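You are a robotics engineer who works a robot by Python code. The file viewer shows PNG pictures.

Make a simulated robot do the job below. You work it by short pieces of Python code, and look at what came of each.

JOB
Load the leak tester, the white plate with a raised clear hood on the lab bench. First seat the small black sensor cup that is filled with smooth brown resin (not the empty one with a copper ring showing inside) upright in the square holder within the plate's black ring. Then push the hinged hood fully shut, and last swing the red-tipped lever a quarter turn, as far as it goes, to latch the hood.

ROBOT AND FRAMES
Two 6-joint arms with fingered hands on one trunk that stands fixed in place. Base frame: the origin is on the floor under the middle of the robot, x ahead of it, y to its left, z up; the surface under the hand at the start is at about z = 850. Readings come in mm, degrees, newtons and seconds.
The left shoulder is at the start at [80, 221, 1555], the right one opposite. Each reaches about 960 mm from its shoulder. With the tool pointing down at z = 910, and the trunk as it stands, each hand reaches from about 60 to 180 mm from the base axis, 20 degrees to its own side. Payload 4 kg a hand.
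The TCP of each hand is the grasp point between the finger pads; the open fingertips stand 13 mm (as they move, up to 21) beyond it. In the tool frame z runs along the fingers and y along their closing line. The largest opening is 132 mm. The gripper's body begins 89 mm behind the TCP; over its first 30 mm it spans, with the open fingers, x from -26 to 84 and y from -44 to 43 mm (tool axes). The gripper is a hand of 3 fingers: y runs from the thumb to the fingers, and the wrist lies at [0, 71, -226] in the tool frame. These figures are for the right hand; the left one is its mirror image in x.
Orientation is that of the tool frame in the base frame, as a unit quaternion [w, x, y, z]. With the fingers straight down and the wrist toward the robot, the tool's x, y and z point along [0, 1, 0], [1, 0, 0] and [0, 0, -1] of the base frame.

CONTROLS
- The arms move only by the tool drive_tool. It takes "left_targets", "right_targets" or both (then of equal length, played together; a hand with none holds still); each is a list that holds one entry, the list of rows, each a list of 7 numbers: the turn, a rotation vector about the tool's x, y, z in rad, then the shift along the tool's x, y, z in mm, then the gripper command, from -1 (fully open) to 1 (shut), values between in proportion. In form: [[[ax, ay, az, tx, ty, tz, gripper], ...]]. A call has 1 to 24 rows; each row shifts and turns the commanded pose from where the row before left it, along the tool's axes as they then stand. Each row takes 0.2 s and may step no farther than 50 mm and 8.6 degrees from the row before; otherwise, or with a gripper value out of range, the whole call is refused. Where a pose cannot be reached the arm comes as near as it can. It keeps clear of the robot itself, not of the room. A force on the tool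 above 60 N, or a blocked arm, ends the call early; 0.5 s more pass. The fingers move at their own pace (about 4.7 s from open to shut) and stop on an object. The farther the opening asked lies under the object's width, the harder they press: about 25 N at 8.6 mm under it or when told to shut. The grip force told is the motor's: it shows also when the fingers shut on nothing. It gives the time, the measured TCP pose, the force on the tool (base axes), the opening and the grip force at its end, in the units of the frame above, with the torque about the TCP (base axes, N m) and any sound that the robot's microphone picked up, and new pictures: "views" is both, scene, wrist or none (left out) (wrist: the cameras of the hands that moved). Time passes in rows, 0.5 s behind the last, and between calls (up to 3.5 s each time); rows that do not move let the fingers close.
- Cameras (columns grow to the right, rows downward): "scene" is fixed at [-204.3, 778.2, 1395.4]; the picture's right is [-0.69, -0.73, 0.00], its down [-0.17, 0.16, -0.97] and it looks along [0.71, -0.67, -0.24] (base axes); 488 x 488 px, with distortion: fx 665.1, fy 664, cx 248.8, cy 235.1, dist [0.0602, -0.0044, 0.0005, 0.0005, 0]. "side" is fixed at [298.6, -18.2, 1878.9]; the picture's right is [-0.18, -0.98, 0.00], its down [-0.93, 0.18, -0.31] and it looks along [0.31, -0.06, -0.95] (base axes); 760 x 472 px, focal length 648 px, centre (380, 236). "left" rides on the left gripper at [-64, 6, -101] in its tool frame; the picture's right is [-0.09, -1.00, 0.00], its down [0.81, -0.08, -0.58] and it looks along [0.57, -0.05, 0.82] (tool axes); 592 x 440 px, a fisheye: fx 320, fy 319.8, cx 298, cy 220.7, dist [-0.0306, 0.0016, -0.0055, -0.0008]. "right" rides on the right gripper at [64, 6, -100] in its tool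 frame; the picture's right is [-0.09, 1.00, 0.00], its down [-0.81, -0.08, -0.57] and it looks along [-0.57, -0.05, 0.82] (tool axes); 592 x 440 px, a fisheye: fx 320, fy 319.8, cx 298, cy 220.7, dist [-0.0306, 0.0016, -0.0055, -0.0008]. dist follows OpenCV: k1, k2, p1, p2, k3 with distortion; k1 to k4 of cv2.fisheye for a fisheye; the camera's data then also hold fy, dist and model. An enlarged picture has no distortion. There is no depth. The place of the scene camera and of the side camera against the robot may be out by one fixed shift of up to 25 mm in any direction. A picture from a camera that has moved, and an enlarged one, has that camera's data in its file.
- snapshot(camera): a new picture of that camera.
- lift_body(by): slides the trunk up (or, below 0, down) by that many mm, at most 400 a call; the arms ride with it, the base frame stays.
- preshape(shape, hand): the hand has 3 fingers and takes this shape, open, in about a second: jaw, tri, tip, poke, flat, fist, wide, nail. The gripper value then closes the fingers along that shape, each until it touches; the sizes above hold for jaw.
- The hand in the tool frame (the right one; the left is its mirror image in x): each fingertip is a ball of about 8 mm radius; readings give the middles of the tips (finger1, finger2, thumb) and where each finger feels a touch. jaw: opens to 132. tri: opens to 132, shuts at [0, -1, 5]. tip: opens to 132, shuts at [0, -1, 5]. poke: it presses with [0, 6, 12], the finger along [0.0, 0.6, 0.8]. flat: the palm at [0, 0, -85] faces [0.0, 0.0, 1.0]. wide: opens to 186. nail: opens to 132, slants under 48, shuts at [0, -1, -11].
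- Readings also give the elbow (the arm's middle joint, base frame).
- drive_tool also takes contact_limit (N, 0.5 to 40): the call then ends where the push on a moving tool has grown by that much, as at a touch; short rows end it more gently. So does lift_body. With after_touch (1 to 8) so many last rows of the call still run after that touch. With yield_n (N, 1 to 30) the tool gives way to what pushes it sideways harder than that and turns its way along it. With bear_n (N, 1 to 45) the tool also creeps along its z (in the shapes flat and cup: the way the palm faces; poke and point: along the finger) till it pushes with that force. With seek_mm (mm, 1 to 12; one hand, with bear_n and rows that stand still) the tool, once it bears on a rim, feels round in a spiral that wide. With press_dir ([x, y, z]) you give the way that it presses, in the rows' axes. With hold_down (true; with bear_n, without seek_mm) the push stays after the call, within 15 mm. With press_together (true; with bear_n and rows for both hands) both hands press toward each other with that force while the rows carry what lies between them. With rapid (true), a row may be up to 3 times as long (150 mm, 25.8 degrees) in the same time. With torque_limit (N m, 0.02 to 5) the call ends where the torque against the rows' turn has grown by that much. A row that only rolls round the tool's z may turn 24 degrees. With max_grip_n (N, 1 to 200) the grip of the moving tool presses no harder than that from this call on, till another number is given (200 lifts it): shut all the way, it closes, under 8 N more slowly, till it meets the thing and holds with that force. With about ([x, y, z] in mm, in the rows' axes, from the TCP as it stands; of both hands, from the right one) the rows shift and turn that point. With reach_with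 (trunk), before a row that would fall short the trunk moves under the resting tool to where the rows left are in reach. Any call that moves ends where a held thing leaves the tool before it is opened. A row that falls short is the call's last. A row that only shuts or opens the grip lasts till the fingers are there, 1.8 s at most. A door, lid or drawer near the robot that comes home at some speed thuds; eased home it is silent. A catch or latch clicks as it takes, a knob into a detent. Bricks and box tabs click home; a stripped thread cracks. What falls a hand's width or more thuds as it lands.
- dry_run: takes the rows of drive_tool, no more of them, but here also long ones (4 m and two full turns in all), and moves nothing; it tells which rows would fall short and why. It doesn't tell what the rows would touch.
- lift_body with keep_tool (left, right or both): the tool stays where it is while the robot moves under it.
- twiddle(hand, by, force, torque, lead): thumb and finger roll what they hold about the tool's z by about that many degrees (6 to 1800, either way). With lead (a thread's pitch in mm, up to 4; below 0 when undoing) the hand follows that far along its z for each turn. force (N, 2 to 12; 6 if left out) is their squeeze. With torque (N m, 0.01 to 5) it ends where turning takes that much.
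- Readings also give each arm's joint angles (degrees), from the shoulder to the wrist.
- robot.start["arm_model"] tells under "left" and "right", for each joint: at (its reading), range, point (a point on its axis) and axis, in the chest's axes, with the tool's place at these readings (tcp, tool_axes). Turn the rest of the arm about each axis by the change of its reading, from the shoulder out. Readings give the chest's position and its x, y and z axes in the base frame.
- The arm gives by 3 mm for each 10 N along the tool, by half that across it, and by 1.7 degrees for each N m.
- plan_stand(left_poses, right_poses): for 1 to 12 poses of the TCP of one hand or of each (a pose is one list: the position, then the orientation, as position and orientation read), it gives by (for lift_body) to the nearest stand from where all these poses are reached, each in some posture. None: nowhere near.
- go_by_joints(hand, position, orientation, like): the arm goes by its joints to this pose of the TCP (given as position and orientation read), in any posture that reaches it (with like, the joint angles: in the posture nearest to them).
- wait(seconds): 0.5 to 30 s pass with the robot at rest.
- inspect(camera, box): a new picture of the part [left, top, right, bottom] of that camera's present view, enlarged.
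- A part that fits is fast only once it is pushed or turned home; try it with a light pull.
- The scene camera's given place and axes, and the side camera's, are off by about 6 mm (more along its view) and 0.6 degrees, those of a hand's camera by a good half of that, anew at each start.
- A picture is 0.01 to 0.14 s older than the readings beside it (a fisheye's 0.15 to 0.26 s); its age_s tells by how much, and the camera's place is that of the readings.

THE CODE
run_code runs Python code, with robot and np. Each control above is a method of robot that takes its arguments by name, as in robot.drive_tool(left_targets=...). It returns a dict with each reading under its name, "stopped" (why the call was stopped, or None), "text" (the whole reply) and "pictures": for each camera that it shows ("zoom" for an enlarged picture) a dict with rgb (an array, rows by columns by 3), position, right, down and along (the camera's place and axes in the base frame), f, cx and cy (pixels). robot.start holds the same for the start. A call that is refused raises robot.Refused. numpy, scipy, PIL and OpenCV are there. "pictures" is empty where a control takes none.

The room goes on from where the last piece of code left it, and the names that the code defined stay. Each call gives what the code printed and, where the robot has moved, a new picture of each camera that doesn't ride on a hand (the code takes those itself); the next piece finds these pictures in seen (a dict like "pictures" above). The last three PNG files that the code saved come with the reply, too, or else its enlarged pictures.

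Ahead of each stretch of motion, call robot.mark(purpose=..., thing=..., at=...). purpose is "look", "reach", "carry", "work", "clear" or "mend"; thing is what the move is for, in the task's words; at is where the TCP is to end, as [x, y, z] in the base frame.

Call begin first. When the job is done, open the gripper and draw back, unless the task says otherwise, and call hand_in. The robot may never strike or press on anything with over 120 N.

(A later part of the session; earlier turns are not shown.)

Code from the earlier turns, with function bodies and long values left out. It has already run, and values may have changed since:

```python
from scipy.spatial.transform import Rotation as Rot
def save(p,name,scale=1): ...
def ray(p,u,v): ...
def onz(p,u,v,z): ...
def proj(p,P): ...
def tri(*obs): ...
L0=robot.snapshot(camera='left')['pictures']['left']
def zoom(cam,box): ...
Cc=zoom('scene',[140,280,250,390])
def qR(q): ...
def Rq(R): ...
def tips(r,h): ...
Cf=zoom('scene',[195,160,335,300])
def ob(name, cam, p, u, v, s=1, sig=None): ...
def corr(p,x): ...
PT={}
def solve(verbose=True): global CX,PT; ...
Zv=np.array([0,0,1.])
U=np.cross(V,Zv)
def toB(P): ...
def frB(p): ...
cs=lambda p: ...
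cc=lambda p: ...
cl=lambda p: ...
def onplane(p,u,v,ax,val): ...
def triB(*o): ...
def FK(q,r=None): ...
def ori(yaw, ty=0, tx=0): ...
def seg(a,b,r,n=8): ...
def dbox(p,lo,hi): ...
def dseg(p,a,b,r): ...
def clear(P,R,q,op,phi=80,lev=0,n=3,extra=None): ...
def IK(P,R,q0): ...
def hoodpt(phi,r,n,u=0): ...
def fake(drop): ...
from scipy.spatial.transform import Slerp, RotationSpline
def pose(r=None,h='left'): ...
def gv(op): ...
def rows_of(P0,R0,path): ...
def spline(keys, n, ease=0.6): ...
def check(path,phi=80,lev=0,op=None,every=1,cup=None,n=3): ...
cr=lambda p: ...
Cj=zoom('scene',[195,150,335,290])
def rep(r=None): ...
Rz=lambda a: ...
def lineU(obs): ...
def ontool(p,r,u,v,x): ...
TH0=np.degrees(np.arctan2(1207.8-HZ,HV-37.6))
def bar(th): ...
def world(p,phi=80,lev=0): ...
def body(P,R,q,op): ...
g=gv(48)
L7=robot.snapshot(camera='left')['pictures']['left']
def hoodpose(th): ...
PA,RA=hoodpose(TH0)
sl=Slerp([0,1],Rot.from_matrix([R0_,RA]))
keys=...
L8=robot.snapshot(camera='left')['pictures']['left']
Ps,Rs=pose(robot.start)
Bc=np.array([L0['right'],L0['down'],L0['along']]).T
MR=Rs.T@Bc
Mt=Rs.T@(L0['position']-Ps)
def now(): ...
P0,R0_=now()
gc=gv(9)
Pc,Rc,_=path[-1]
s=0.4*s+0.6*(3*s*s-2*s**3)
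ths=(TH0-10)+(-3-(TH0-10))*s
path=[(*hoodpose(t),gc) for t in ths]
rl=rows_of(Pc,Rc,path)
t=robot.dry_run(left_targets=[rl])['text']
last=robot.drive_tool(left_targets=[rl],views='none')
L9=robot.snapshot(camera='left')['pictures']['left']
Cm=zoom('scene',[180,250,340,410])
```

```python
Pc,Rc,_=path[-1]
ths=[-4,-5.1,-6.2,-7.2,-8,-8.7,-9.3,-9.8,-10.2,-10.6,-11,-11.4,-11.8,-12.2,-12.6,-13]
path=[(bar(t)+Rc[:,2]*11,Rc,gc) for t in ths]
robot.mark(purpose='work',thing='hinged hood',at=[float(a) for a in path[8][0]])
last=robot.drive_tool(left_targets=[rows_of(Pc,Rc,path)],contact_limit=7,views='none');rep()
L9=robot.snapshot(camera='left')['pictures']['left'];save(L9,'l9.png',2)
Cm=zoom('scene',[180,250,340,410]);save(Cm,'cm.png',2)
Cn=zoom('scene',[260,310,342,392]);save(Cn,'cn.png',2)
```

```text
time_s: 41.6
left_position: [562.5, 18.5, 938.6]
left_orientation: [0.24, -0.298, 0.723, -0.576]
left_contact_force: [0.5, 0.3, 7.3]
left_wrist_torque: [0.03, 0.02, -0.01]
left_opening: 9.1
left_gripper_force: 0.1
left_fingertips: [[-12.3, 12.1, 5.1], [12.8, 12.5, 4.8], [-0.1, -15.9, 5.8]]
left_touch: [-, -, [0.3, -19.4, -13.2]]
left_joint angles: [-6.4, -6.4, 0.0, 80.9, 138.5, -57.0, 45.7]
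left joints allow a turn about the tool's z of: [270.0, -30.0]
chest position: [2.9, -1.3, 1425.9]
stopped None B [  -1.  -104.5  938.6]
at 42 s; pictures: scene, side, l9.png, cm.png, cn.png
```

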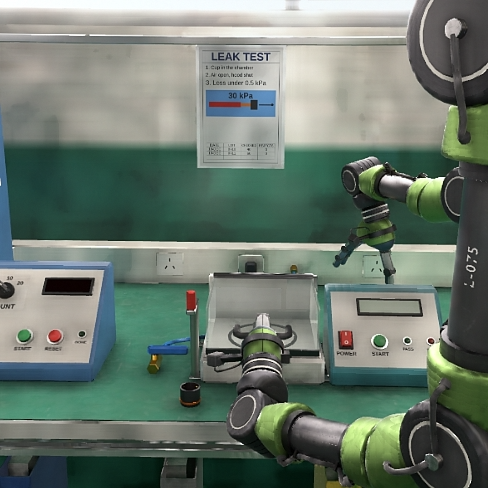

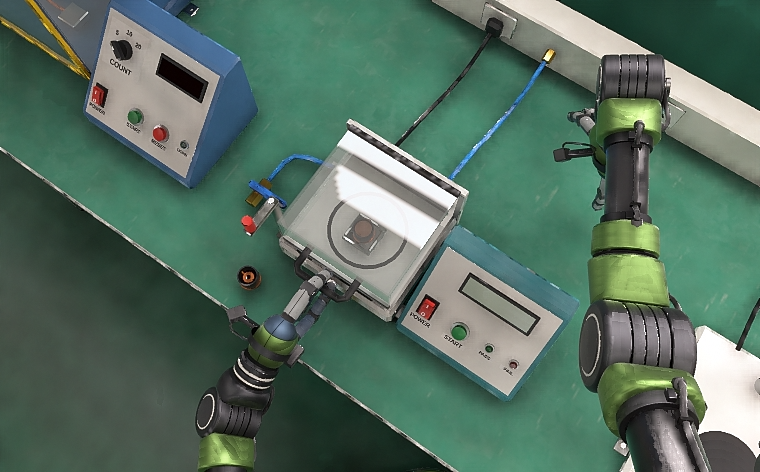

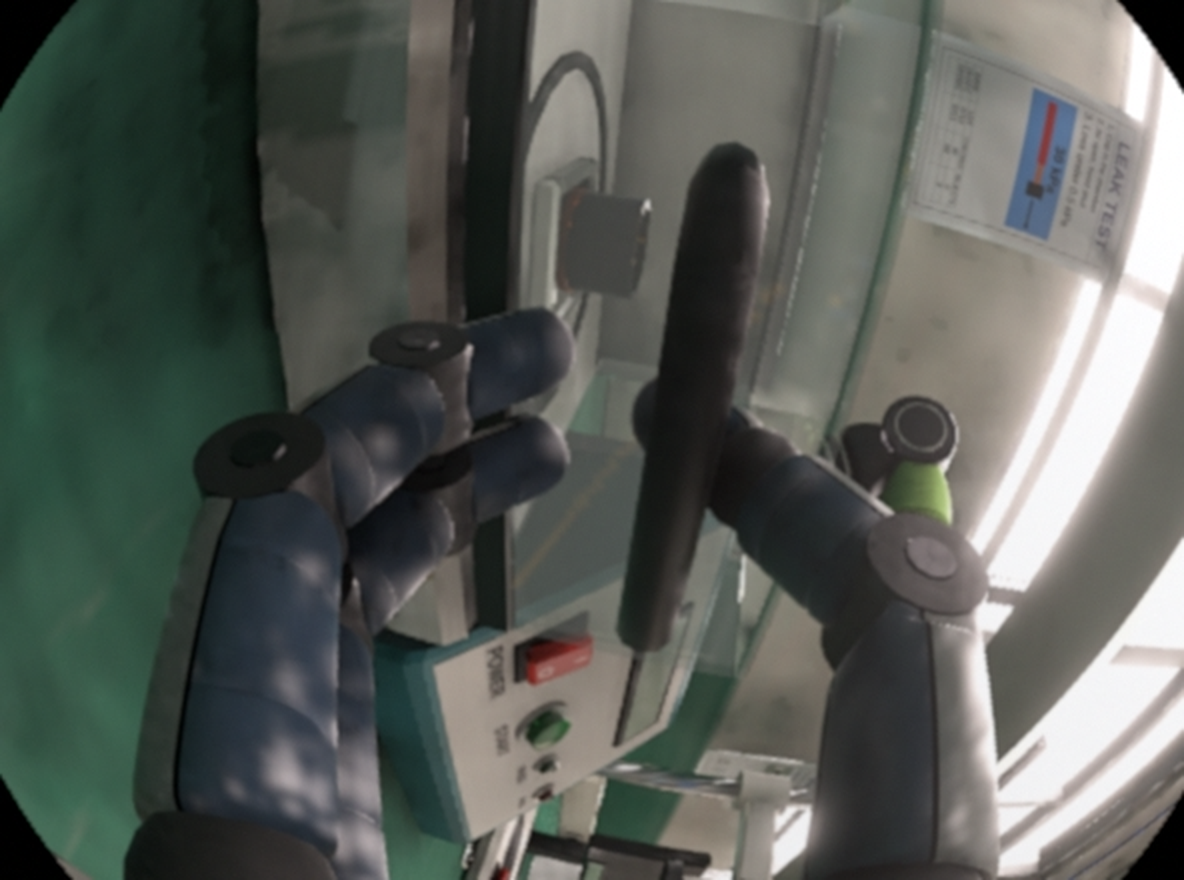

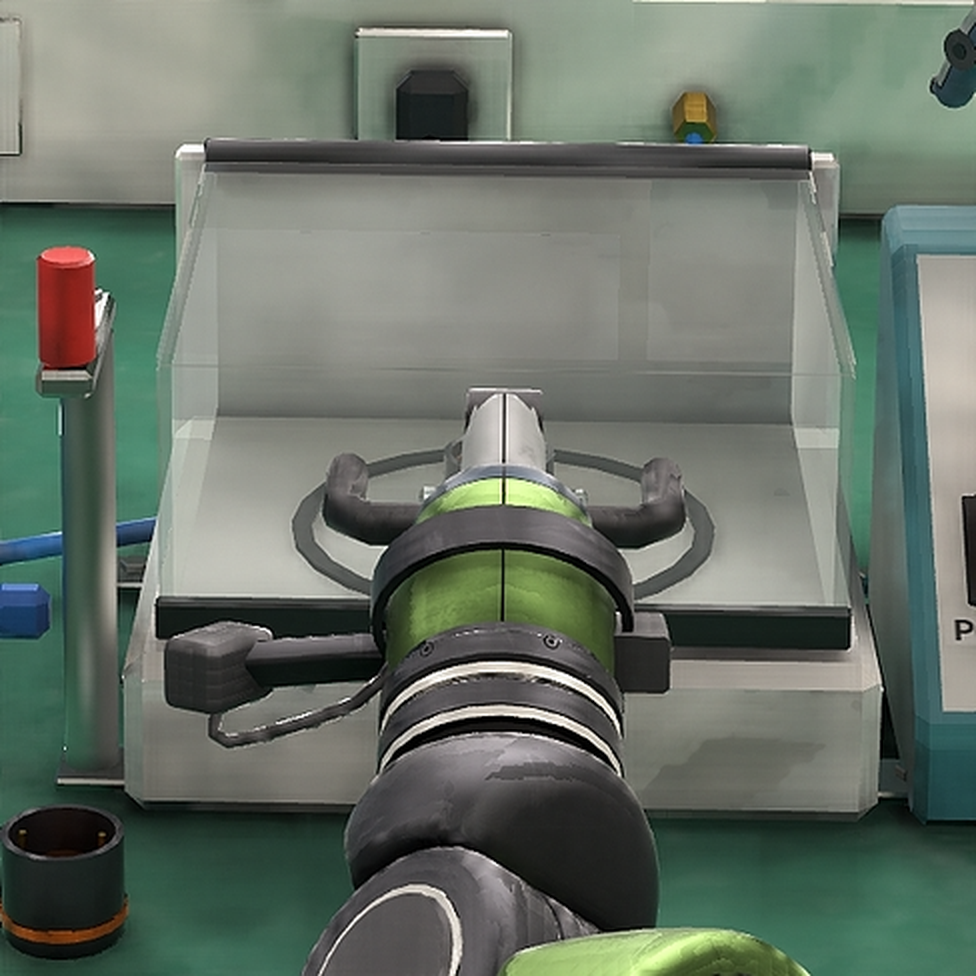

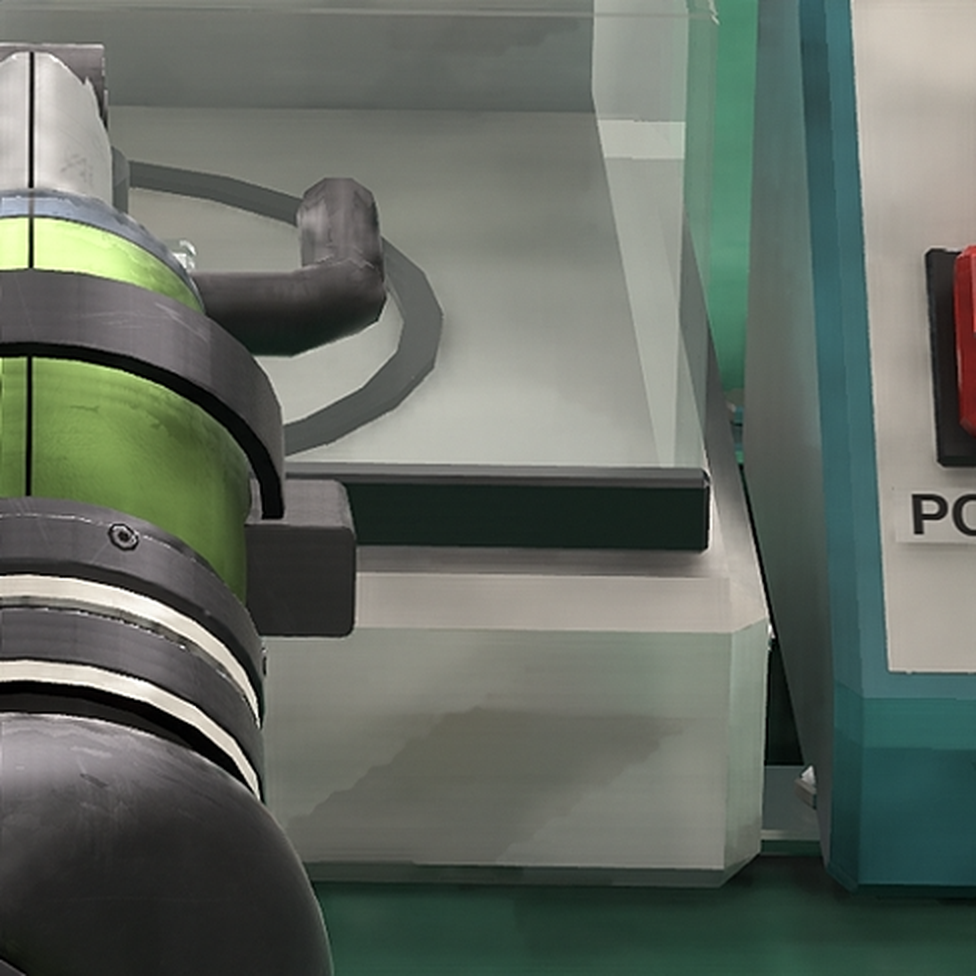

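```python
print('top front',onplane(cc(Cm),157/2,364/2,1,-81),onplane(cc(Cm),856/2,376/2,1,-81),'strip bottom',onplane(cc(Cn),700/2,551/2,1,-83),'plate',onplane(cc(Cn),726/2,577/2,1,-85))
print('lever underside/top',onplane(cc(Cc),447/2,310/2,1,-118),onplane(cc(Cc),447/2,272/2,1,-116),'knob w',onplane(cc(Cc),411/2,200/2,1,-110),onplane(cc(Cc),493/2,200/2,1,-110))
b,_=lineU([(cc(Cn),240/2,312/2),(cl(L9),678/2,470/2)]);print('bar',b)
P0,R0_=now();Bp=frB([-1,*b]);print('bar in tool',R0_.T@(Bp-P0))
PIV=frB([-122.6,-60,0]);KN=frB([-122.2,-109.8,0])
RL0=ori(66,17)
PL0=KN+Zv*1020.5-RL0[:,2]*4.5-RL0[:,1]*1.5
def levpose(a): return PIV+Rz(a)@(PL0-PIV),Rz(a)@RL0
g=gv(42);sl=Slerp([0,1],Rot.from_matrix([R0_,RL0]))
Pa=Bp+R0_[:,2]*9+R0_[:,1]*3;Pb=Bp-R0_[:,2]*38
out=[(P0*0.6+Pa*0.4,R0_,g),(Pa,R0_,g),(Pa,R0_,g)]+spline([(0,Pa,R0_,g),(1,Pb,R0_,g)],4,0.3)
keys=[(0,Pb,R0_,g),(0.3,frB([-25,-165,1020]),sl(0.27).as_matrix(),g),(0.68,frB([-88,-135,1062]),sl(0.75).as_matrix(),g),(1,PL0+Zv*32,RL0,g)]
up=spline(keys,19,0.6)
check(out+up+[(PL0,RL0,g)]+[(*levpose(a),gv(10)) for a in range(0,101,20)],phi=0,n=4)
print(np.degrees(np.linalg.norm(np.array(rows_of(Pb,R0_,up))[:,:3],axis=1)).max())
print(robot.dry_run(left_targets=[rows_of(P0,R0_,out[1::2]+up[::2]+[(*levpose(a),gv(10)) for a in range(0,101,20)])])['text'])
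```

```text
top front [-99.929 -81.    988.847] [ 99.768 -81.    988.091] strip bottom [ 99.411 -83.    904.96 ] plate [103.197 -85.    901.767]
lever underside/top [-122.697 -118.     992.607] [-122.806 -116.     999.539] knob w [-130.164 -110.    1011.788] [-114.459 -110.    1012.009]
bar [-112.2  954. ]
bar in tool [ -0.366 -13.407 -10.575]
max step 20.0 32.0
0 [  -1. -105.  943.] [ -6.  -6.   0.  81. 138. -57.  46.] 0.0 [('th-hood', 2), ('th-handle', 9), ('fB-plate', 10), ('fA-plate', 10)]
1 [  -1. -104.  949.] [ -6.  -6.   0.  82. 138. -56.  47.] 0.0 [('th-hood', 2), ('fA-hood', 14), ('fB-hood', 14), ('fB-plate', 14)]
2 [  -1. -104.  949.] [ -6.  -6.   0.  82. 138. -56.  47.] 0.0 [('th-hood', 2), ('fA-hood', 14), ('fB-hood', 14), ('fB-plate', 14)]
3 [  -1. -114.  952.] [ -5.  -8.   0.  84. 137. -56.  48.] 0.0 [('th-handle', 10), ('th-hood', 12), ('fB-plate', 23), ('fA-plate', 23)]
4 [  -1. -127.  956.] [ -4.  -9.   0.  86. 135. -57.  50.] 0.0 [('th-handle', 8), ('fA-handle', 21), ('fB-handle', 22), ('th-hood', 24)]
5 [  -1. -139.  959.] [ -2. -11.   0.  88. 134. -58.  52.] 0.0 [('th-handle', 13), ('fA-handle', 23), ('fB-handle', 23), ('th-hood', 37)]
6 [  -1. -149.  962.] [ -1. -12.   0.  90. 133. -58.  53.] 0.0 [('th-handle', 20), ('fA-handle', 28), ('fB-handle', 28), ('th-hood', 47)]
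7 [  -3. -151.  968.] [  1. -12.   0.  92. 129. -58.  57.] 0.0 [('th-handle', 26), ('fA-handle', 26), ('fB-handle', 26), ('th-hood', 48)]
8 [  -6. -154.  976.] [  2. -12.   0.  94. 124. -59.  61.] 0.0 [('fA-handle', 25), ('fB-handle', 26), ('th-handle', 33), ('th-hood', 51)]
9 [  -9. -156.  985.] [  4. -12.   0.  97. 119. -60.  65.] 0.0 [('fA-handle', 26), ('fB-handle', 28), ('th-handle', 41), ('th-hood', 55)]
10 [ -13. -159.  995.] [  5. -11.   0. 100. 113. -62.  71.] 0.0 [('fA-handle', 29), ('fB-handle', 32), ('th-handle', 50), ('th-hood', 60)]
11 [ -18. -162. 1005.] [  7. -10.   0. 103. 106. -64.  76.] 0.0 [('fA-handle', 35), ('fB-handle', 38), ('th-handle', 60), ('th-hood', 65)]
12 [ -23. -164. 1015.] [  8.  -8.   0. 105. 100. -68.  81.] 0.0 [('fA-handle', 43), ('fB-handle', 45), ('th-handle', 68), ('th-hood', 71)]
13 [ -28. -165. 1025.] [  9.  -6.   0. 108.  94. -72.  86.] 0.0 [('fA-handle', 51), ('fB-handle', 53), ('th-handle', 75), ('th-hood', 76)]
14 [ -37. -163. 1035.] [  9.  -2.   0. 109.  87. -78.  90.] 0.0 [('fB-handle', 60), ('fA-handle', 60), ('fA-lever', 68), ('th-hood', 79)]
15 [ -50. -158. 1044.] [  9.   4.   0. 109.  81. -84.  93.] 0.0 [('fA-lever', 55), ('fB-handle', 66), ('fA-handle', 70), ('fB-lever', 76)]
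16 [ -63. -150. 1053.] [  7.   9.   0. 108.  75. -90.  95.] 0.0 [('fA-lever', 40), ('fB-lever', 60), ('th-lever', 73), ('fB-handle', 74)]
17 [ -76. -143. 1059.] [  6.  14.   0. 106.  71. -96.  96.] 0.0 [('fA-lever', 29), ('fB-lever', 46), ('th-lever', 64), ('fA-hood', 76)]
18 [ -87. -136. 1062.] [   4.   19.    0.  103.   66. -101.   95.] 0.0 [('fA-lever', 23), ('fB-lever', 36), ('th-lever', 56), ('fA-hood', 75)]
19 [ -94. -131. 1062.] [   3.   22.    0.  101.   62. -105.   94.] 0.0 [('fA-lever', 20), ('fB-lever', 30), ('th-lever', 48), ('th-hood', 71)]
20 [-101. -126. 1062.] [   2.   24.    0.   99.   59. -108.   93.] 0.0 [('fA-lever', 19), ('fB-lever', 25), ('th-lever', 42), ('th-hood', 68)]
21 [-107. -122. 1061.] [   1.   26.    0.   97.   57. -110.   91.] 0.0 [('fA-lever', 20), ('fB-lever', 23), ('th-lever', 37), ('th-hood', 64)]
22 [-112. -118. 1060.] [  -0.   28.    0.   95.   54. -111.   90.] 0.0 [('fA-lever', 21), ('fB-lever', 21), ('th-lever', 32), ('th-hood', 61)]
23 [-115. -115. 1059.] [  -1.   29.    0.   94.   52. -113.   88.] 0.0 [('fB-lever', 20), ('fA-lever', 23), ('th-lever', 28), ('th-hood', 58)]
24 [-118. -112. 1058.] [  -2.   30.    0.   92.   50. -114.   87.] 0.0 [('fB-lever', 20), ('fA-lever', 24), ('th-lever', 25), ('th-hood', 56)]
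25 [-120. -110. 1057.] [  -2.   31.    0.   91.   48. -114.   86.] 0.0 [('fB-lever', 20), ('th-lever', 23), ('fA-lever', 25), ('th-hood', 54)]
26 [-120. -110. 1025.] [  -2.   29.    0.   89.   47. -111.   83.] 0.0 [('fB-lever', 13), ('th-lever', 13), ('fA-lever', 14), ('th-hood', 24)]
27 [-120. -110. 1025.] [  -2.   29.    0.   89.   47. -111.   83.] 0.0 [('th-lever', -3), ('fB-lever', 0), ('fA-lever', 0), ('th-hood', 27)]
28 [-103. -107. 1025.] [ -6.  23.   0.  97.  40. -99. 100.] 0.0 [('fA-lever', -14), ('fB-lever', 4), ('th-lever', 14), ('th-hood', 23)]
29 [ -88.  -97. 1025.] [-12.  21.   0. 101.  28. -88. 119.] 0.0 [('fA-lever', -3), ('fB-lever', 19), ('th-hood', 20), ('th-lever', 26)]
30 [ -78.  -83. 1025.] [-17.  21.   0. 101.  12. -81. 140.] 0.0 [('fA-lever', 14), ('th-hood', 19), ('fB-hood', 20), ('fA-hood', 24)]
31 [ -72.  -67. 1025.] [-23.  25.   0.  96.  -5. -78. 161.] 0.0 [('fB-hood', 16), ('th-hood', 19), ('fA-hood', 23), ('fA-lever', 28)]
32 [ -73.  -49. 1025.] [-26.  30.   0.  86. -21. -79. 183.] 0.0 [('fB-hood', 16), ('th-hood', 19), ('fA-hood', 23), ('fA-lever', 33)]
8.578921595444683
left hand would fall short: row 19 (row 19: joint 6 at its end (1 is at the shoulder); short by 8.0 mm and 9.0 degrees; another posture of the arm reaches the last pose; with reach_with the robot looks for a place from which the rows are in reach)
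left fingertips at the last pose, as now bent (base frame): [[644.0, 45.0, 1021.0], [639.0, 23.0, 1014.0], [669.0, 27.0, 1017.0]]
at 42 s; pictures: scene, side
```

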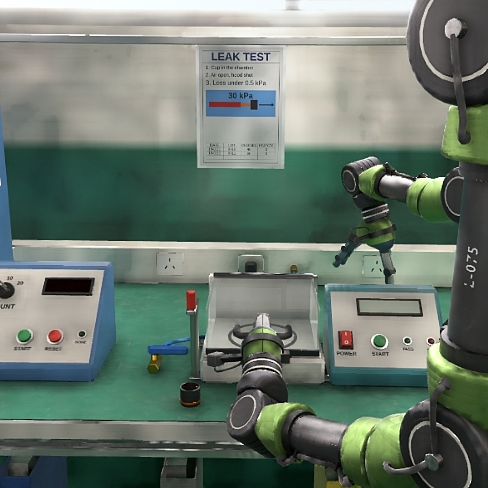

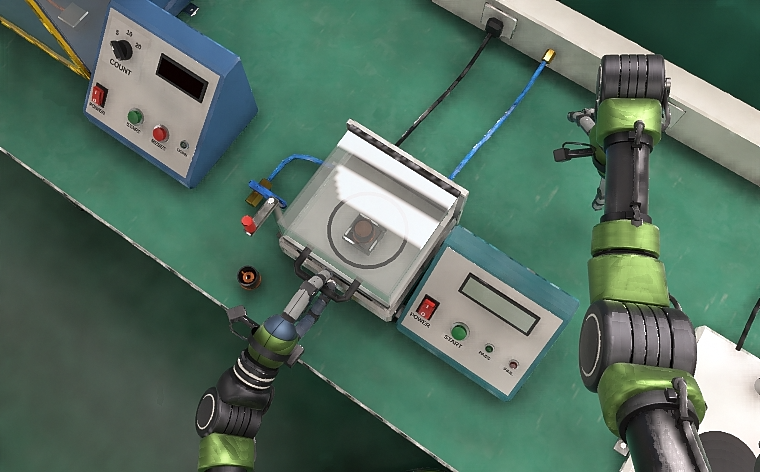

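```python
Pc,Rc,_=path[-1]
Bp=P0+R0_@np.array([0,-14.7,-16.7]);print(toB(Bp))
Pa=Bp+Rc[:,2]*11+Rc[:,1]*4;Pb=Bp-Rc[:,2]*36
out=[(Pc*0.5+Pa*0.5,Rc,g),(Pa,Rc,g),(Pa,Rc,g)]+spline([(0,Pa,Rc,g),(1,Pb,Rc,g)],5,0.4)
rl=rows_of(Pc,Rc,out);rl[0][6]=gv(14);rl[1][6]=gv(20);rl[2]=[0,0,0,0,0,0,g]
robot.mark(purpose='clear',thing='hinged hood',at=[float(a) for a in Pb])
last=robot.drive_tool(left_targets=[rl],views='none');rep()
Cm=zoom('scene',[180,250,340,410]);save(Cm,'cm.png',2)
RL0=ori(78,17)
PL0=KN+Zv*1019-RL0[:,2]*4.5-RL0[:,1]*2
sl=Slerp([0,1],Rot.from_matrix([Rc,RL0]))
keys=[(0,Pb,Rc,g),(0.32,frB([-25,-165,1020]),sl(0.3).as_matrix(),g),(0.7,frB([-90,-132,1060]),sl(0.77).as_matrix(),g),(1,PL0+Zv*30,RL0,g)]
up=spline(keys,18,0.55);check(up,phi=0,every=2)
print(robot.dry_run(left_targets=[rows_of(Pb,Rc,up)])['text'])
```

```text
[  -0.626 -117.888  956.613]
time_s: 44.1
left_position: [528.7, 52.8, 963.4]
left_orientation: [0.239, -0.298, 0.723, -0.576]
left_contact_force: [0.0, -0.2, -0.4]
left_wrist_torque: [0.03, 0.03, -0.02]
left_opening: 42.3
left_gripper_force: 0.2
left_fingertips: [[-12.2, 28.8, 5.4], [12.6, 30.0, 5.7], [0.4, -29.9, 4.6]]
left_joint angles: [-0.2, -13.1, 0.0, 91.6, 132.4, -58.3, 54.2]
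left joints allow a turn about the tool's z of: [270.0, -40.0]
chest position: [3.4, -1.3, 1425.9]
stopped None B [  -1.4 -152.7  963.4]
max step 8.1 18.6
0 [  -3. -155.  971.] [  1. -13.   0.  93. 128. -58.  58.] 0.0 [('fA-handle', 28), ('fB-handle', 28), ('th-handle', 29)]
2 [  -9. -159.  987.] [  4. -12.   0.  99. 116. -59.  68.] 0.0 [('fA-handle', 29), ('fB-handle', 31), ('th-handle', 44)]
4 [ -18. -163. 1007.] [  7. -10.   0. 105. 103. -62.  79.] 0.0 [('fA-handle', 39), ('fB-handle', 41), ('th-handle', 60)]
6 [ -29. -165. 1025.] [  8.  -6.   0. 111.  88. -69.  90.] 0.0 [('fA-handle', 54), ('fB-handle', 55), ('th-hood', 74)]
8 [ -54. -154. 1045.] [  7.   4.   0. 112.  74. -81.  99.] 0.0 [('fA-lever', 52), ('fB-handle', 67), ('fA-handle', 73)]
10 [ -81. -138. 1058.] [  4.  14.   0. 108.  63. -93. 102.] 0.0 [('fA-lever', 27), ('fB-lever', 43), ('th-lever', 55)]
12 [ -98. -126. 1060.] [   1.   21.    0.  104.   56. -100.  101.] 0.0 [('fA-lever', 19), ('fB-lever', 28), ('th-lever', 41)]
14 [-110. -118. 1058.] [  -1.   25.    0.  100.   50. -104.   98.] 0.0 [('fA-lever', 20), ('fB-lever', 22), ('th-lever', 31)]
16 [-118. -112. 1055.] [  -3.   27.    0.   96.   46. -107.   96.] 0.0 [('fB-lever', 19), ('fA-lever', 22), ('th-lever', 24)]
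17 [-120. -110. 1053.] [  -3.   28.    0.   95.   44. -107.   95.] 0.0 [('fB-lever', 18), ('th-lever', 21), ('fA-lever', 22)]
every row is in reach
left fingertips at the last pose, as now bent (base frame): [[662.0, 132.0, 1051.0], [640.0, 137.0, 1044.0], [638.0, 77.0, 1049.0]]
at 44 s; pictures: scene, side, cm.png
```

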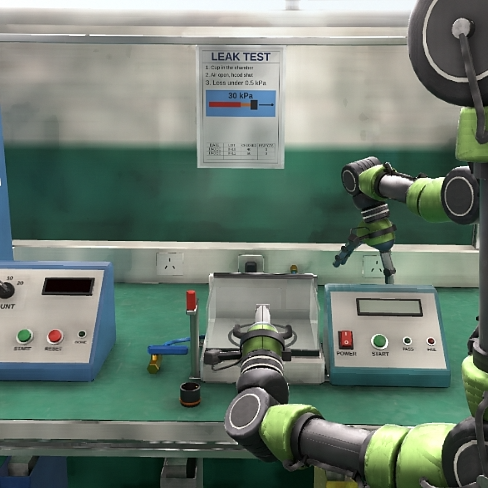

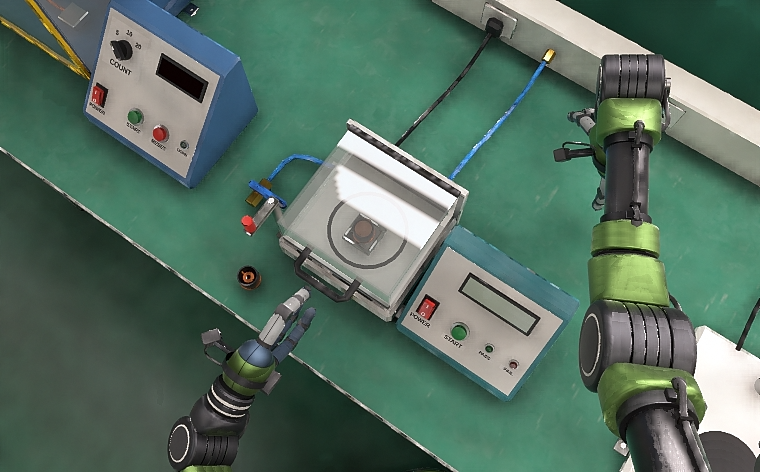

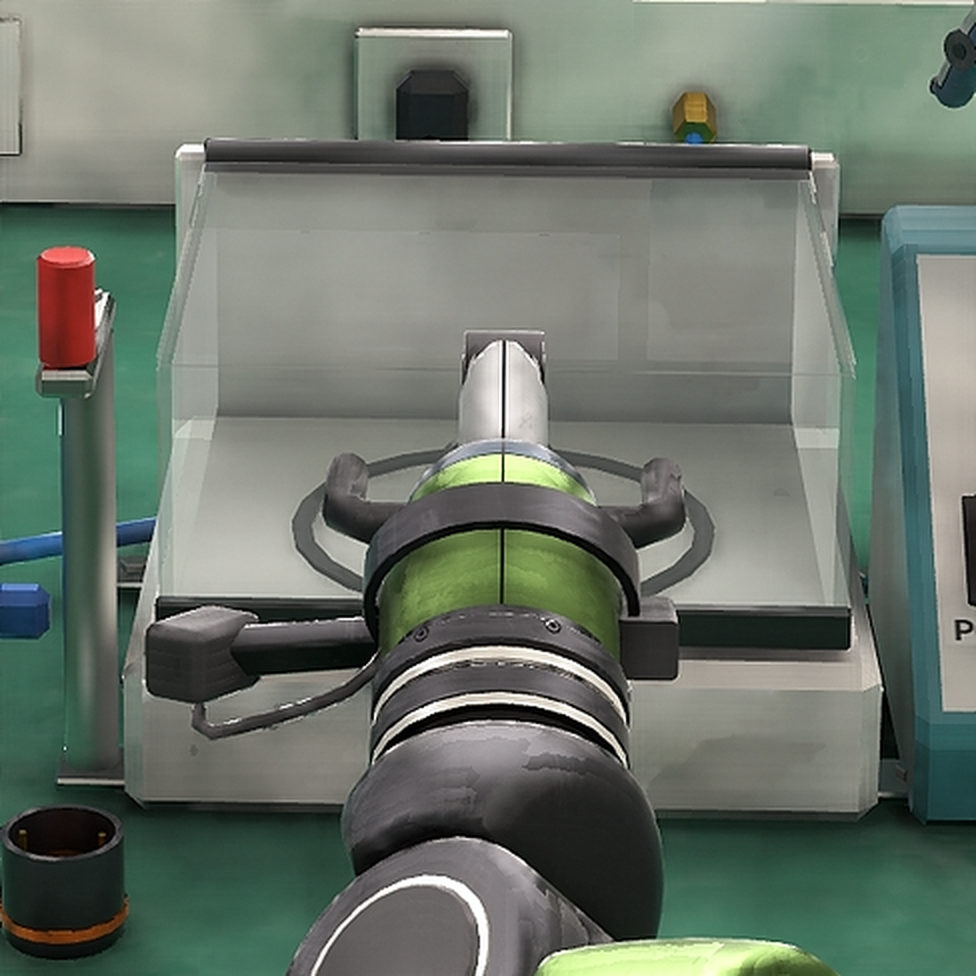

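```python
keys=[(0,Pb,Rc,g),(0.27,frB([-25,-165,1020]),sl(0.3).as_matrix(),g),(0.58,frB([-90,-132,1060]),sl(0.77).as_matrix(),g),(0.8,PL0+Zv*28,sl(0.98).as_matrix(),g),(1,PL0,RL0,g)]
path=spline(keys,24,0.55)
rl=rows_of(Pb,Rc,path);print(np.degrees(np.linalg.norm(np.array(rl)[:,:3],axis=1)).max())
t=robot.dry_run(left_targets=[rl])['text'];assert t.startswith('every row'),t
robot.mark(purpose='reach',thing='red-tipped lever',at=[float(a) for a in PL0])
last=robot.drive_tool(left_targets=[rl],views='none');rep();print(toB(PL0),toB(now()[0]),toB(tips(last,'left')))
L10=robot.snapshot(camera='left')['pictures']['left'];save(L10,'l10.png',2);rd10=last
print(proj(cl(L10),[PT['red'],PT['bolt']])*2)
Co=zoom('scene',[150,255,232,337]);save(Co,'co.png',2)
```

```text
7.3074946200317985
time_s: 49.4
left_position: [642.0, 105.9, 1022.5]
left_orientation: [0.147, 0.102, 0.984, -0.019]
left_contact_force: [0.2, 0.1, -0.7]
left_wrist_torque: [0.02, -0.03, -0.01]
left_opening: 42.5
left_gripper_force: 0.0
left_fingertips: [[-12.2, 28.8, 5.4], [12.6, 30.0, 5.7], [0.4, -29.9, 4.6]]
left_joint angles: [-3.4, 25.3, 0.0, 94.7, 44.0, -104.5, 92.9]
left joints allow a turn about the tool's z of: [10.0, -80.0]
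chest position: [4.8, -1.3, 1424.9]
stopped None B [-119.1 -110.1 1022.5]
[-119.806 -109.814 1023.303] [-118.511 -108.689 1023.512] [[-150.415 -114.752 1020.698]
 [-138.473 -135.167 1013.137]
 [ -94.518  -92.973 1018.206]]
[[582.461 428.486]
 [726.95  206.68 ]]
at 49 s; pictures: scene, side, l10.png, co.png
```

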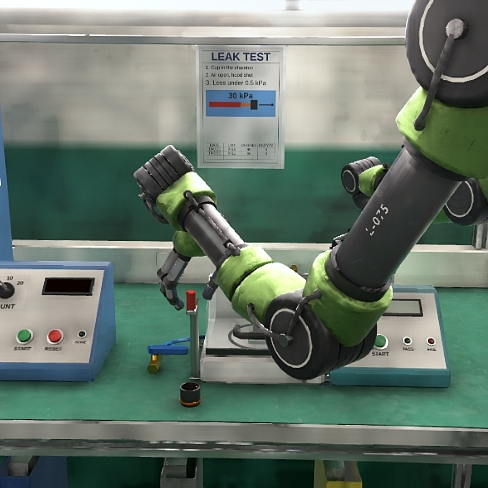

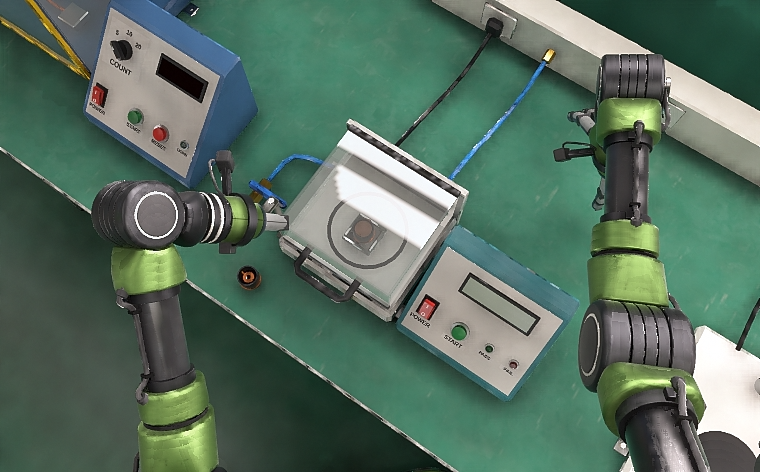

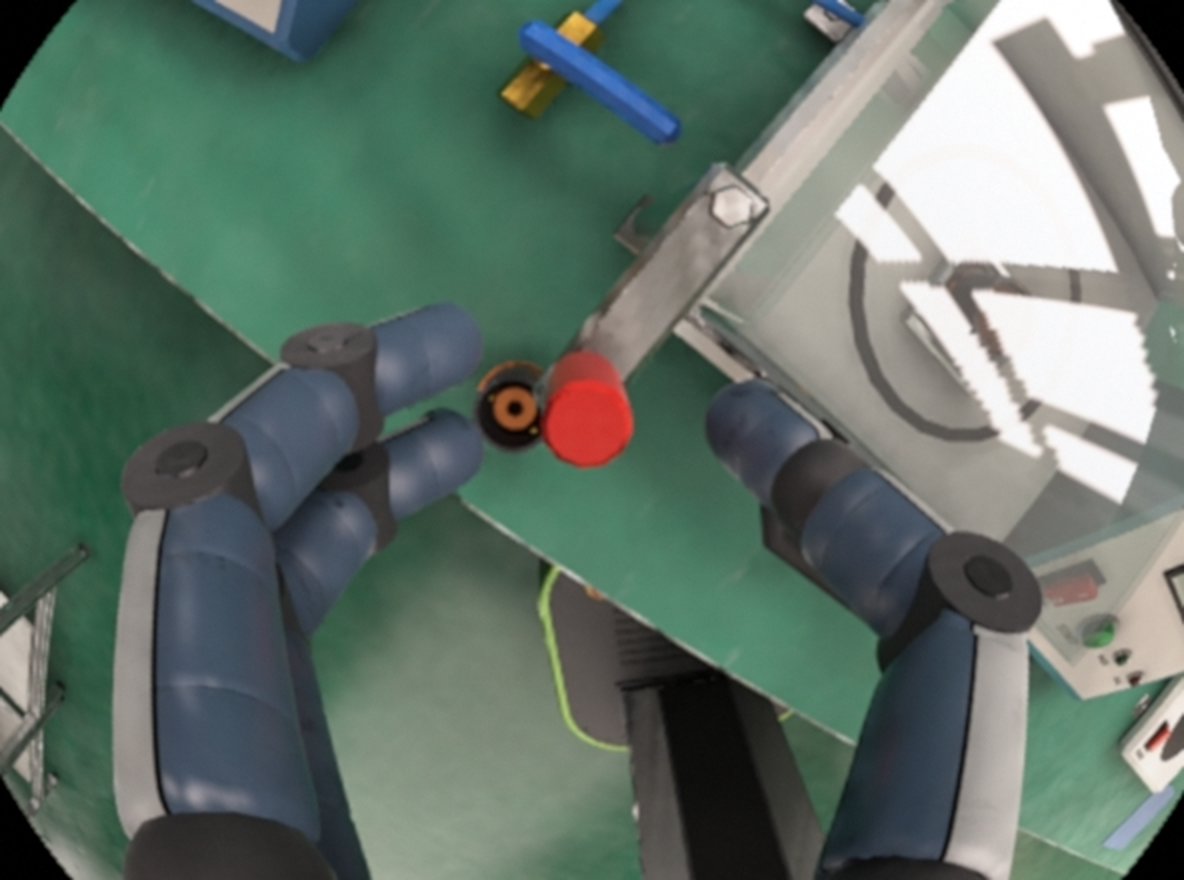

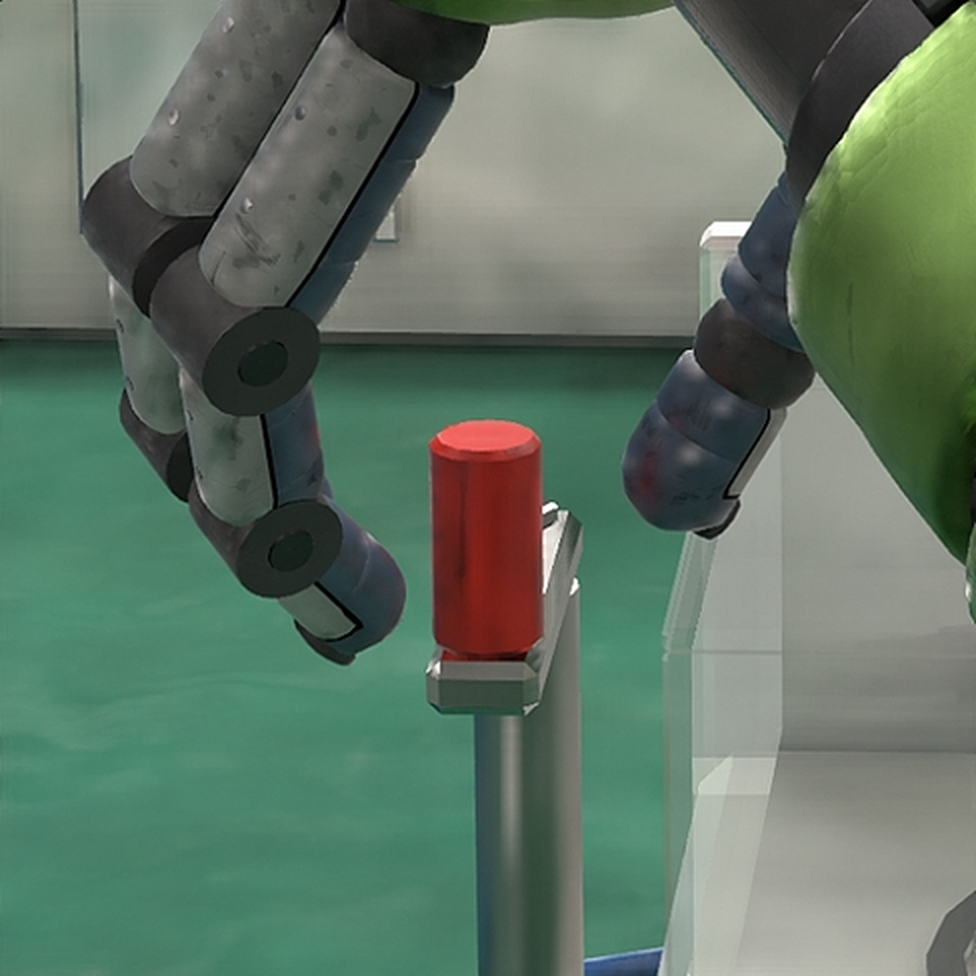

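```python
KN2=onz(cl(L10),587/2,423/2,1030.4);PV2=onz(cl(L10),730/2,206/2,1002.6);print(toB(KN2),toB(PV2))
KN2=(KN2*[1,1,0]+KN)/2;PV2=(PV2*[1,1,0]+PIV)/2
def levpose(a):
    k=PV2+Rz(a)@(KN2-PV2);R=Rz(0.72*min(a,90))@RL0
    return k+Zv*1020-R[:,2]*4.5-R[:,1]*2,R
Pn,Rn=now()
angs=[2,6,11,16.5,22,27.5,33,38.5,44,49.5,55,60.5,66,71.5,77,81.5,85,88,90,92,93.5,95,96.5]
path=[(*levpose(a),1) for a in angs]
r0=rows_of(Pn,Rn,[(*levpose(0),gv(36))])
t=robot.dry_run(left_targets=[rows_of(Pn,Rn,path)])['text'];assert t.startswith('every row'),t
last=robot.drive_tool(left_targets=[r0+[[0,0,0,0,0,0,1]]],max_grip_n=8,views='none');rep()
assert 5<last['left_opening']<17
robot.mark(purpose='work',thing='red-tipped lever',at=[float(a) for a in levpose(90)[0]])
last=robot.drive_tool(left_targets=[rows_of(*levpose(0),path)],contact_limit=10,views='none');rep();print(toB(levpose(90)[0]),toB(path[-1][0]))
L11=robot.snapshot(camera='left')['pictures']['left'];save(L11,'l11.png',2)
Co=zoom('scene',[170,260,252,342]);save(Co,'co.png',2)
```

```text
[-122.081 -108.122 1030.4  ] [-122.218  -59.028 1002.6  ]
time_s: 52.8
left_position: [643.5, 107.7, 1022.6]
left_orientation: [0.146, 0.106, 0.983, -0.012]
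left_contact_force: [1.6, 0.0, 1.2]
left_wrist_torque: [0.02, 0.02, -0.03]
left_opening: 10.0
left_gripper_force: 7.2
left_fingertips: [[-11.4, 7.0, 5.0], [12.3, 11.5, 3.1], [-0.1, -15.2, 3.2]]
left_touch: [[-5.9, 3.8, 3.0], [7.4, 6.1, 6.4], [0.3, -7.7, 2.7]]
left_joint angles: [-3.5, 25.7, 0.0, 94.4, 43.5, -105.2, 92.5]
left joints allow a turn about the tool's z of: [10.0, -80.0]
chest position: [5.3, -1.3, 1424.8]
stopped None B [-121.4 -110.3 1022.6]
time_s: 58.2
left_position: [646.6, 34.9, 1024.7]
left_orientation: [0.13, -0.442, 0.885, 0.07]
left_contact_force: [-6.3, 2.6, -0.1]
left_wrist_torque: [-0.03, 0.05, 0.03]
left_opening: 9.3
left_gripper_force: 7.9
left_fingertips: [[-12.1, 8.7, 5.2], [12.0, 11.8, 4.9], [-0.5, -13.8, 3.2]]
left_touch: [[-7.7, 6.1, 5.1], [6.4, 9.0, 6.8], [-1.1, -5.3, 3.8]]
left_joint angles: [-22.8, 25.2, 0.0, 95.0, -3.7, -77.9, 158.9]
left joints allow a turn about the tool's z of: [80.0, -10.0]
chest position: [2.8, -2.1, 1425.4]
stopped in row 23 (left hand): the force on the tool changed by as much as was asked; the commanded pose now lies on the row's line, as far along as the tool got
stopped stopped in row 23 (left hand): the force on the tool changed by as much as was asked; the commanded pose now lies on the row's line, as far along as the tool got B [ -72.1  -56.7 1024.7]
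[ -71.93   -57.085 1024.303] [ -72.278  -51.49  1024.303]
at 58 s; pictures: scene, side, l11.png, co.png
```

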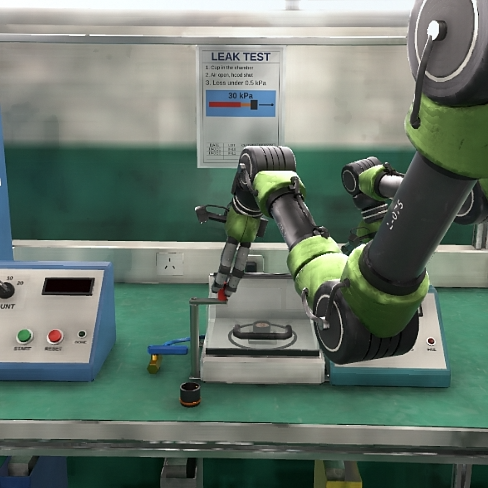

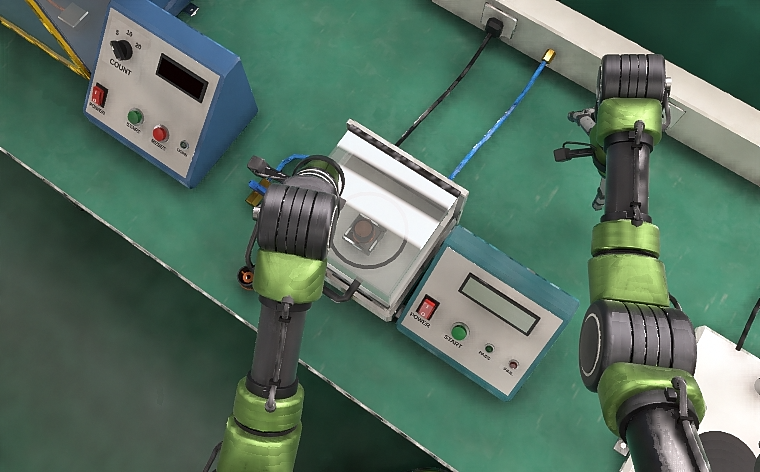

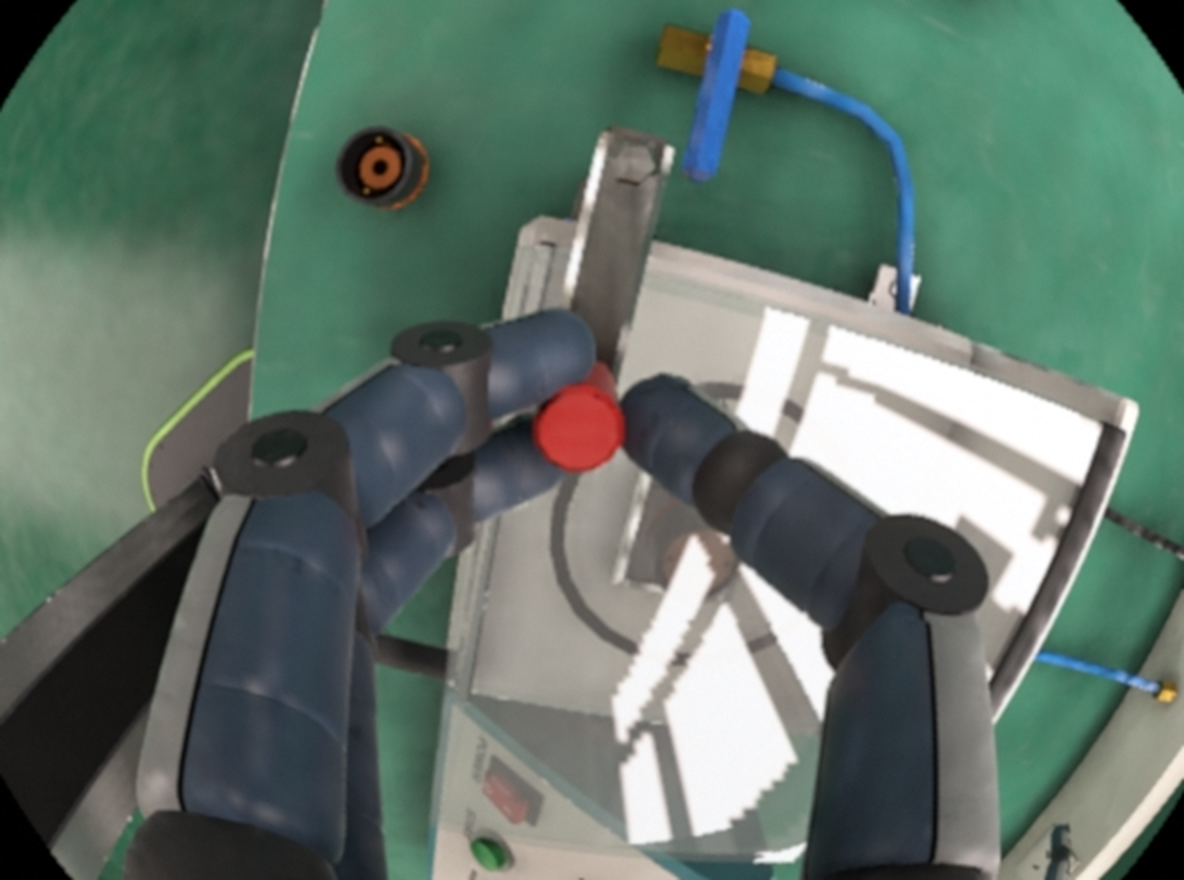

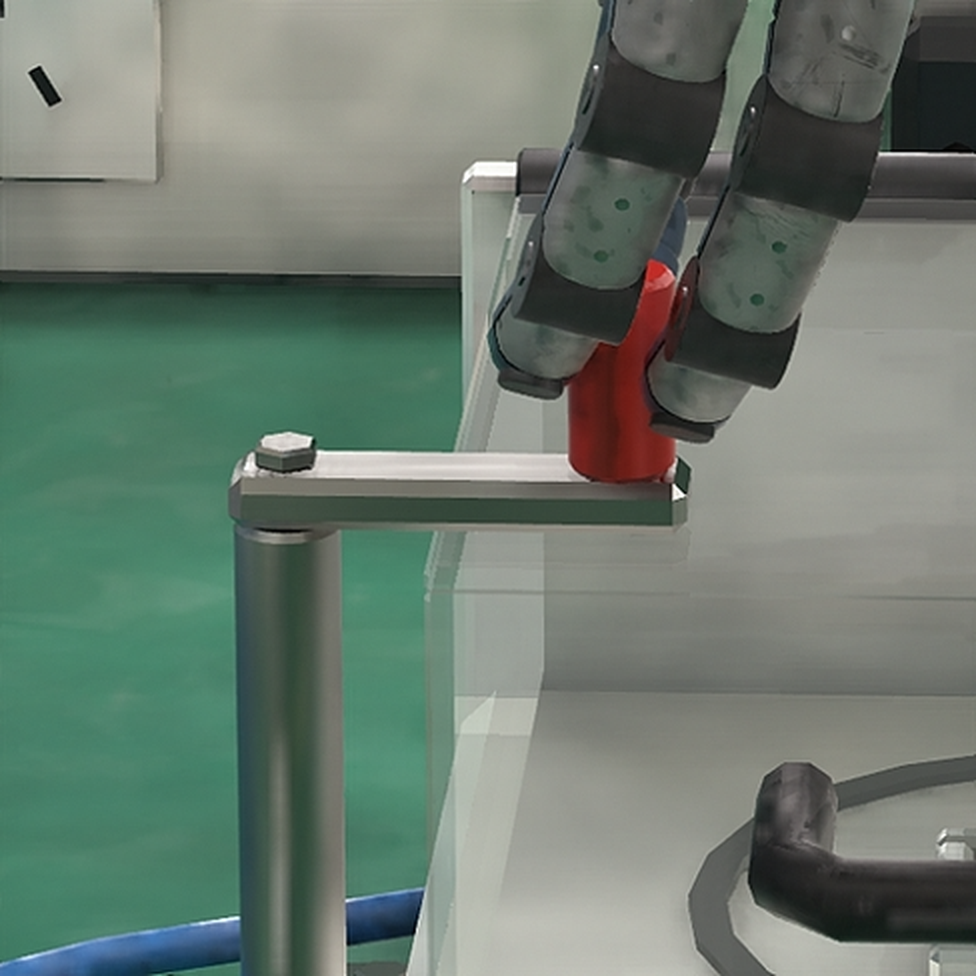

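```python
k=toB(onz(cl(L11),579/2,428/2,1030.4));p=toB(onz(cl(L11),634/2,162/2,1002.6));a=np.degrees(np.arctan2(*(k-p)[1::-1]))+90;print(k,p,a)
assert a>87
P0,R0_=pose();g=gv(50)
PF=frB([-75,-175,1125])
path=spline([(0,P0,R0_,g),(0.35,P0+Zv*38,R0_,g),(1,PF,Rz(-12)@R0_,gv(90))],11,0.6)
rl=rows_of(P0,R0_,path);t=robot.dry_run(left_targets=[rl])['text'];assert t.startswith('every row'),t
check(path,phi=0,lev=90,every=2)
robot.mark(purpose='clear',thing='red-tipped lever',at=[float(a) for a in PF])
last=robot.drive_tool(left_targets=[[[0,0,0,0,0,0,g]]+rl],views='none');rep()
Sx=zoom('side',[235,140,475,330]);save(Sx,'sx.png',2)
Cx=zoom('scene',[170,240,340,410]);save(Cx,'cx.png',2)
Sy=zoom('side',[235,175,362,254]);save(Sy,'sy.png')
```

```text
[ -72.297  -58.61  1030.4  ] [-122.287  -58.634 1002.6  ] 90.02728011586238
max step 2.4 25.7
0 [ -72.  -57. 1030.] [-22.  26.   0.  94.  -3. -78. 159.] 0.0 [('fB-lever', 15), ('fA-lever', 16), ('th-lever', 19)]
2 [ -72.  -57. 1049.] [-23.  27.   0.  96.  -4. -81. 159.] 0.0 [('fB-lever', 18), ('fA-lever', 22), ('th-lever', 23)]
4 [ -72.  -60. 1072.] [-22.  29.   0.  98.  -3. -84. 157.] 0.0 [('fB-lever', 36), ('th-lever', 38), ('fA-lever', 42)]
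6 [ -73.  -91. 1095.] [-20.  27.   0. 106.   2. -90. 152.] 0.0 [('th-lever', 48), ('fB-lever', 79), ('fA-lever', 85)]
8 [ -74. -139. 1114.] [-16.  23.   0. 116.   7. -97. 147.] 0.0 [('th-lever', 71), ('th-hood', 108), ('fB-lever', 134)]
10 [ -75. -175. 1125.] [ -13.   21.    0.  123.   11. -102.  144.] 0.0 [('th-lever', 95), ('th-hood', 125), ('th-handle', 148)]
time_s: 62.6
left_position: [566.9, 120.1, 1123.4]
left_orientation: [0.144, -0.343, 0.927, 0.054]
left_contact_force: [0.4, -0.3, 0.0]
left_wrist_torque: [0.01, 0.0, 0.01]
left_opening: 90.6
left_gripper_force: 0.1
left_fingertips: [[-11.8, 52.8, 4.5], [11.7, 52.5, 5.0], [0.2, -54.2, 3.6]]
left_joint angles: [-13.1, 19.9, 0.0, 124.0, 11.3, -101.6, 143.8]
left joints allow a turn about the tool's z of: [30.0, -30.0]
chest position: [4.4, -0.5, 1424.9]
stopped None B [ -76.  -173.3 1123.4]
at 63 s; pictures: scene, side, sx.png, cx.png, sy.png
```

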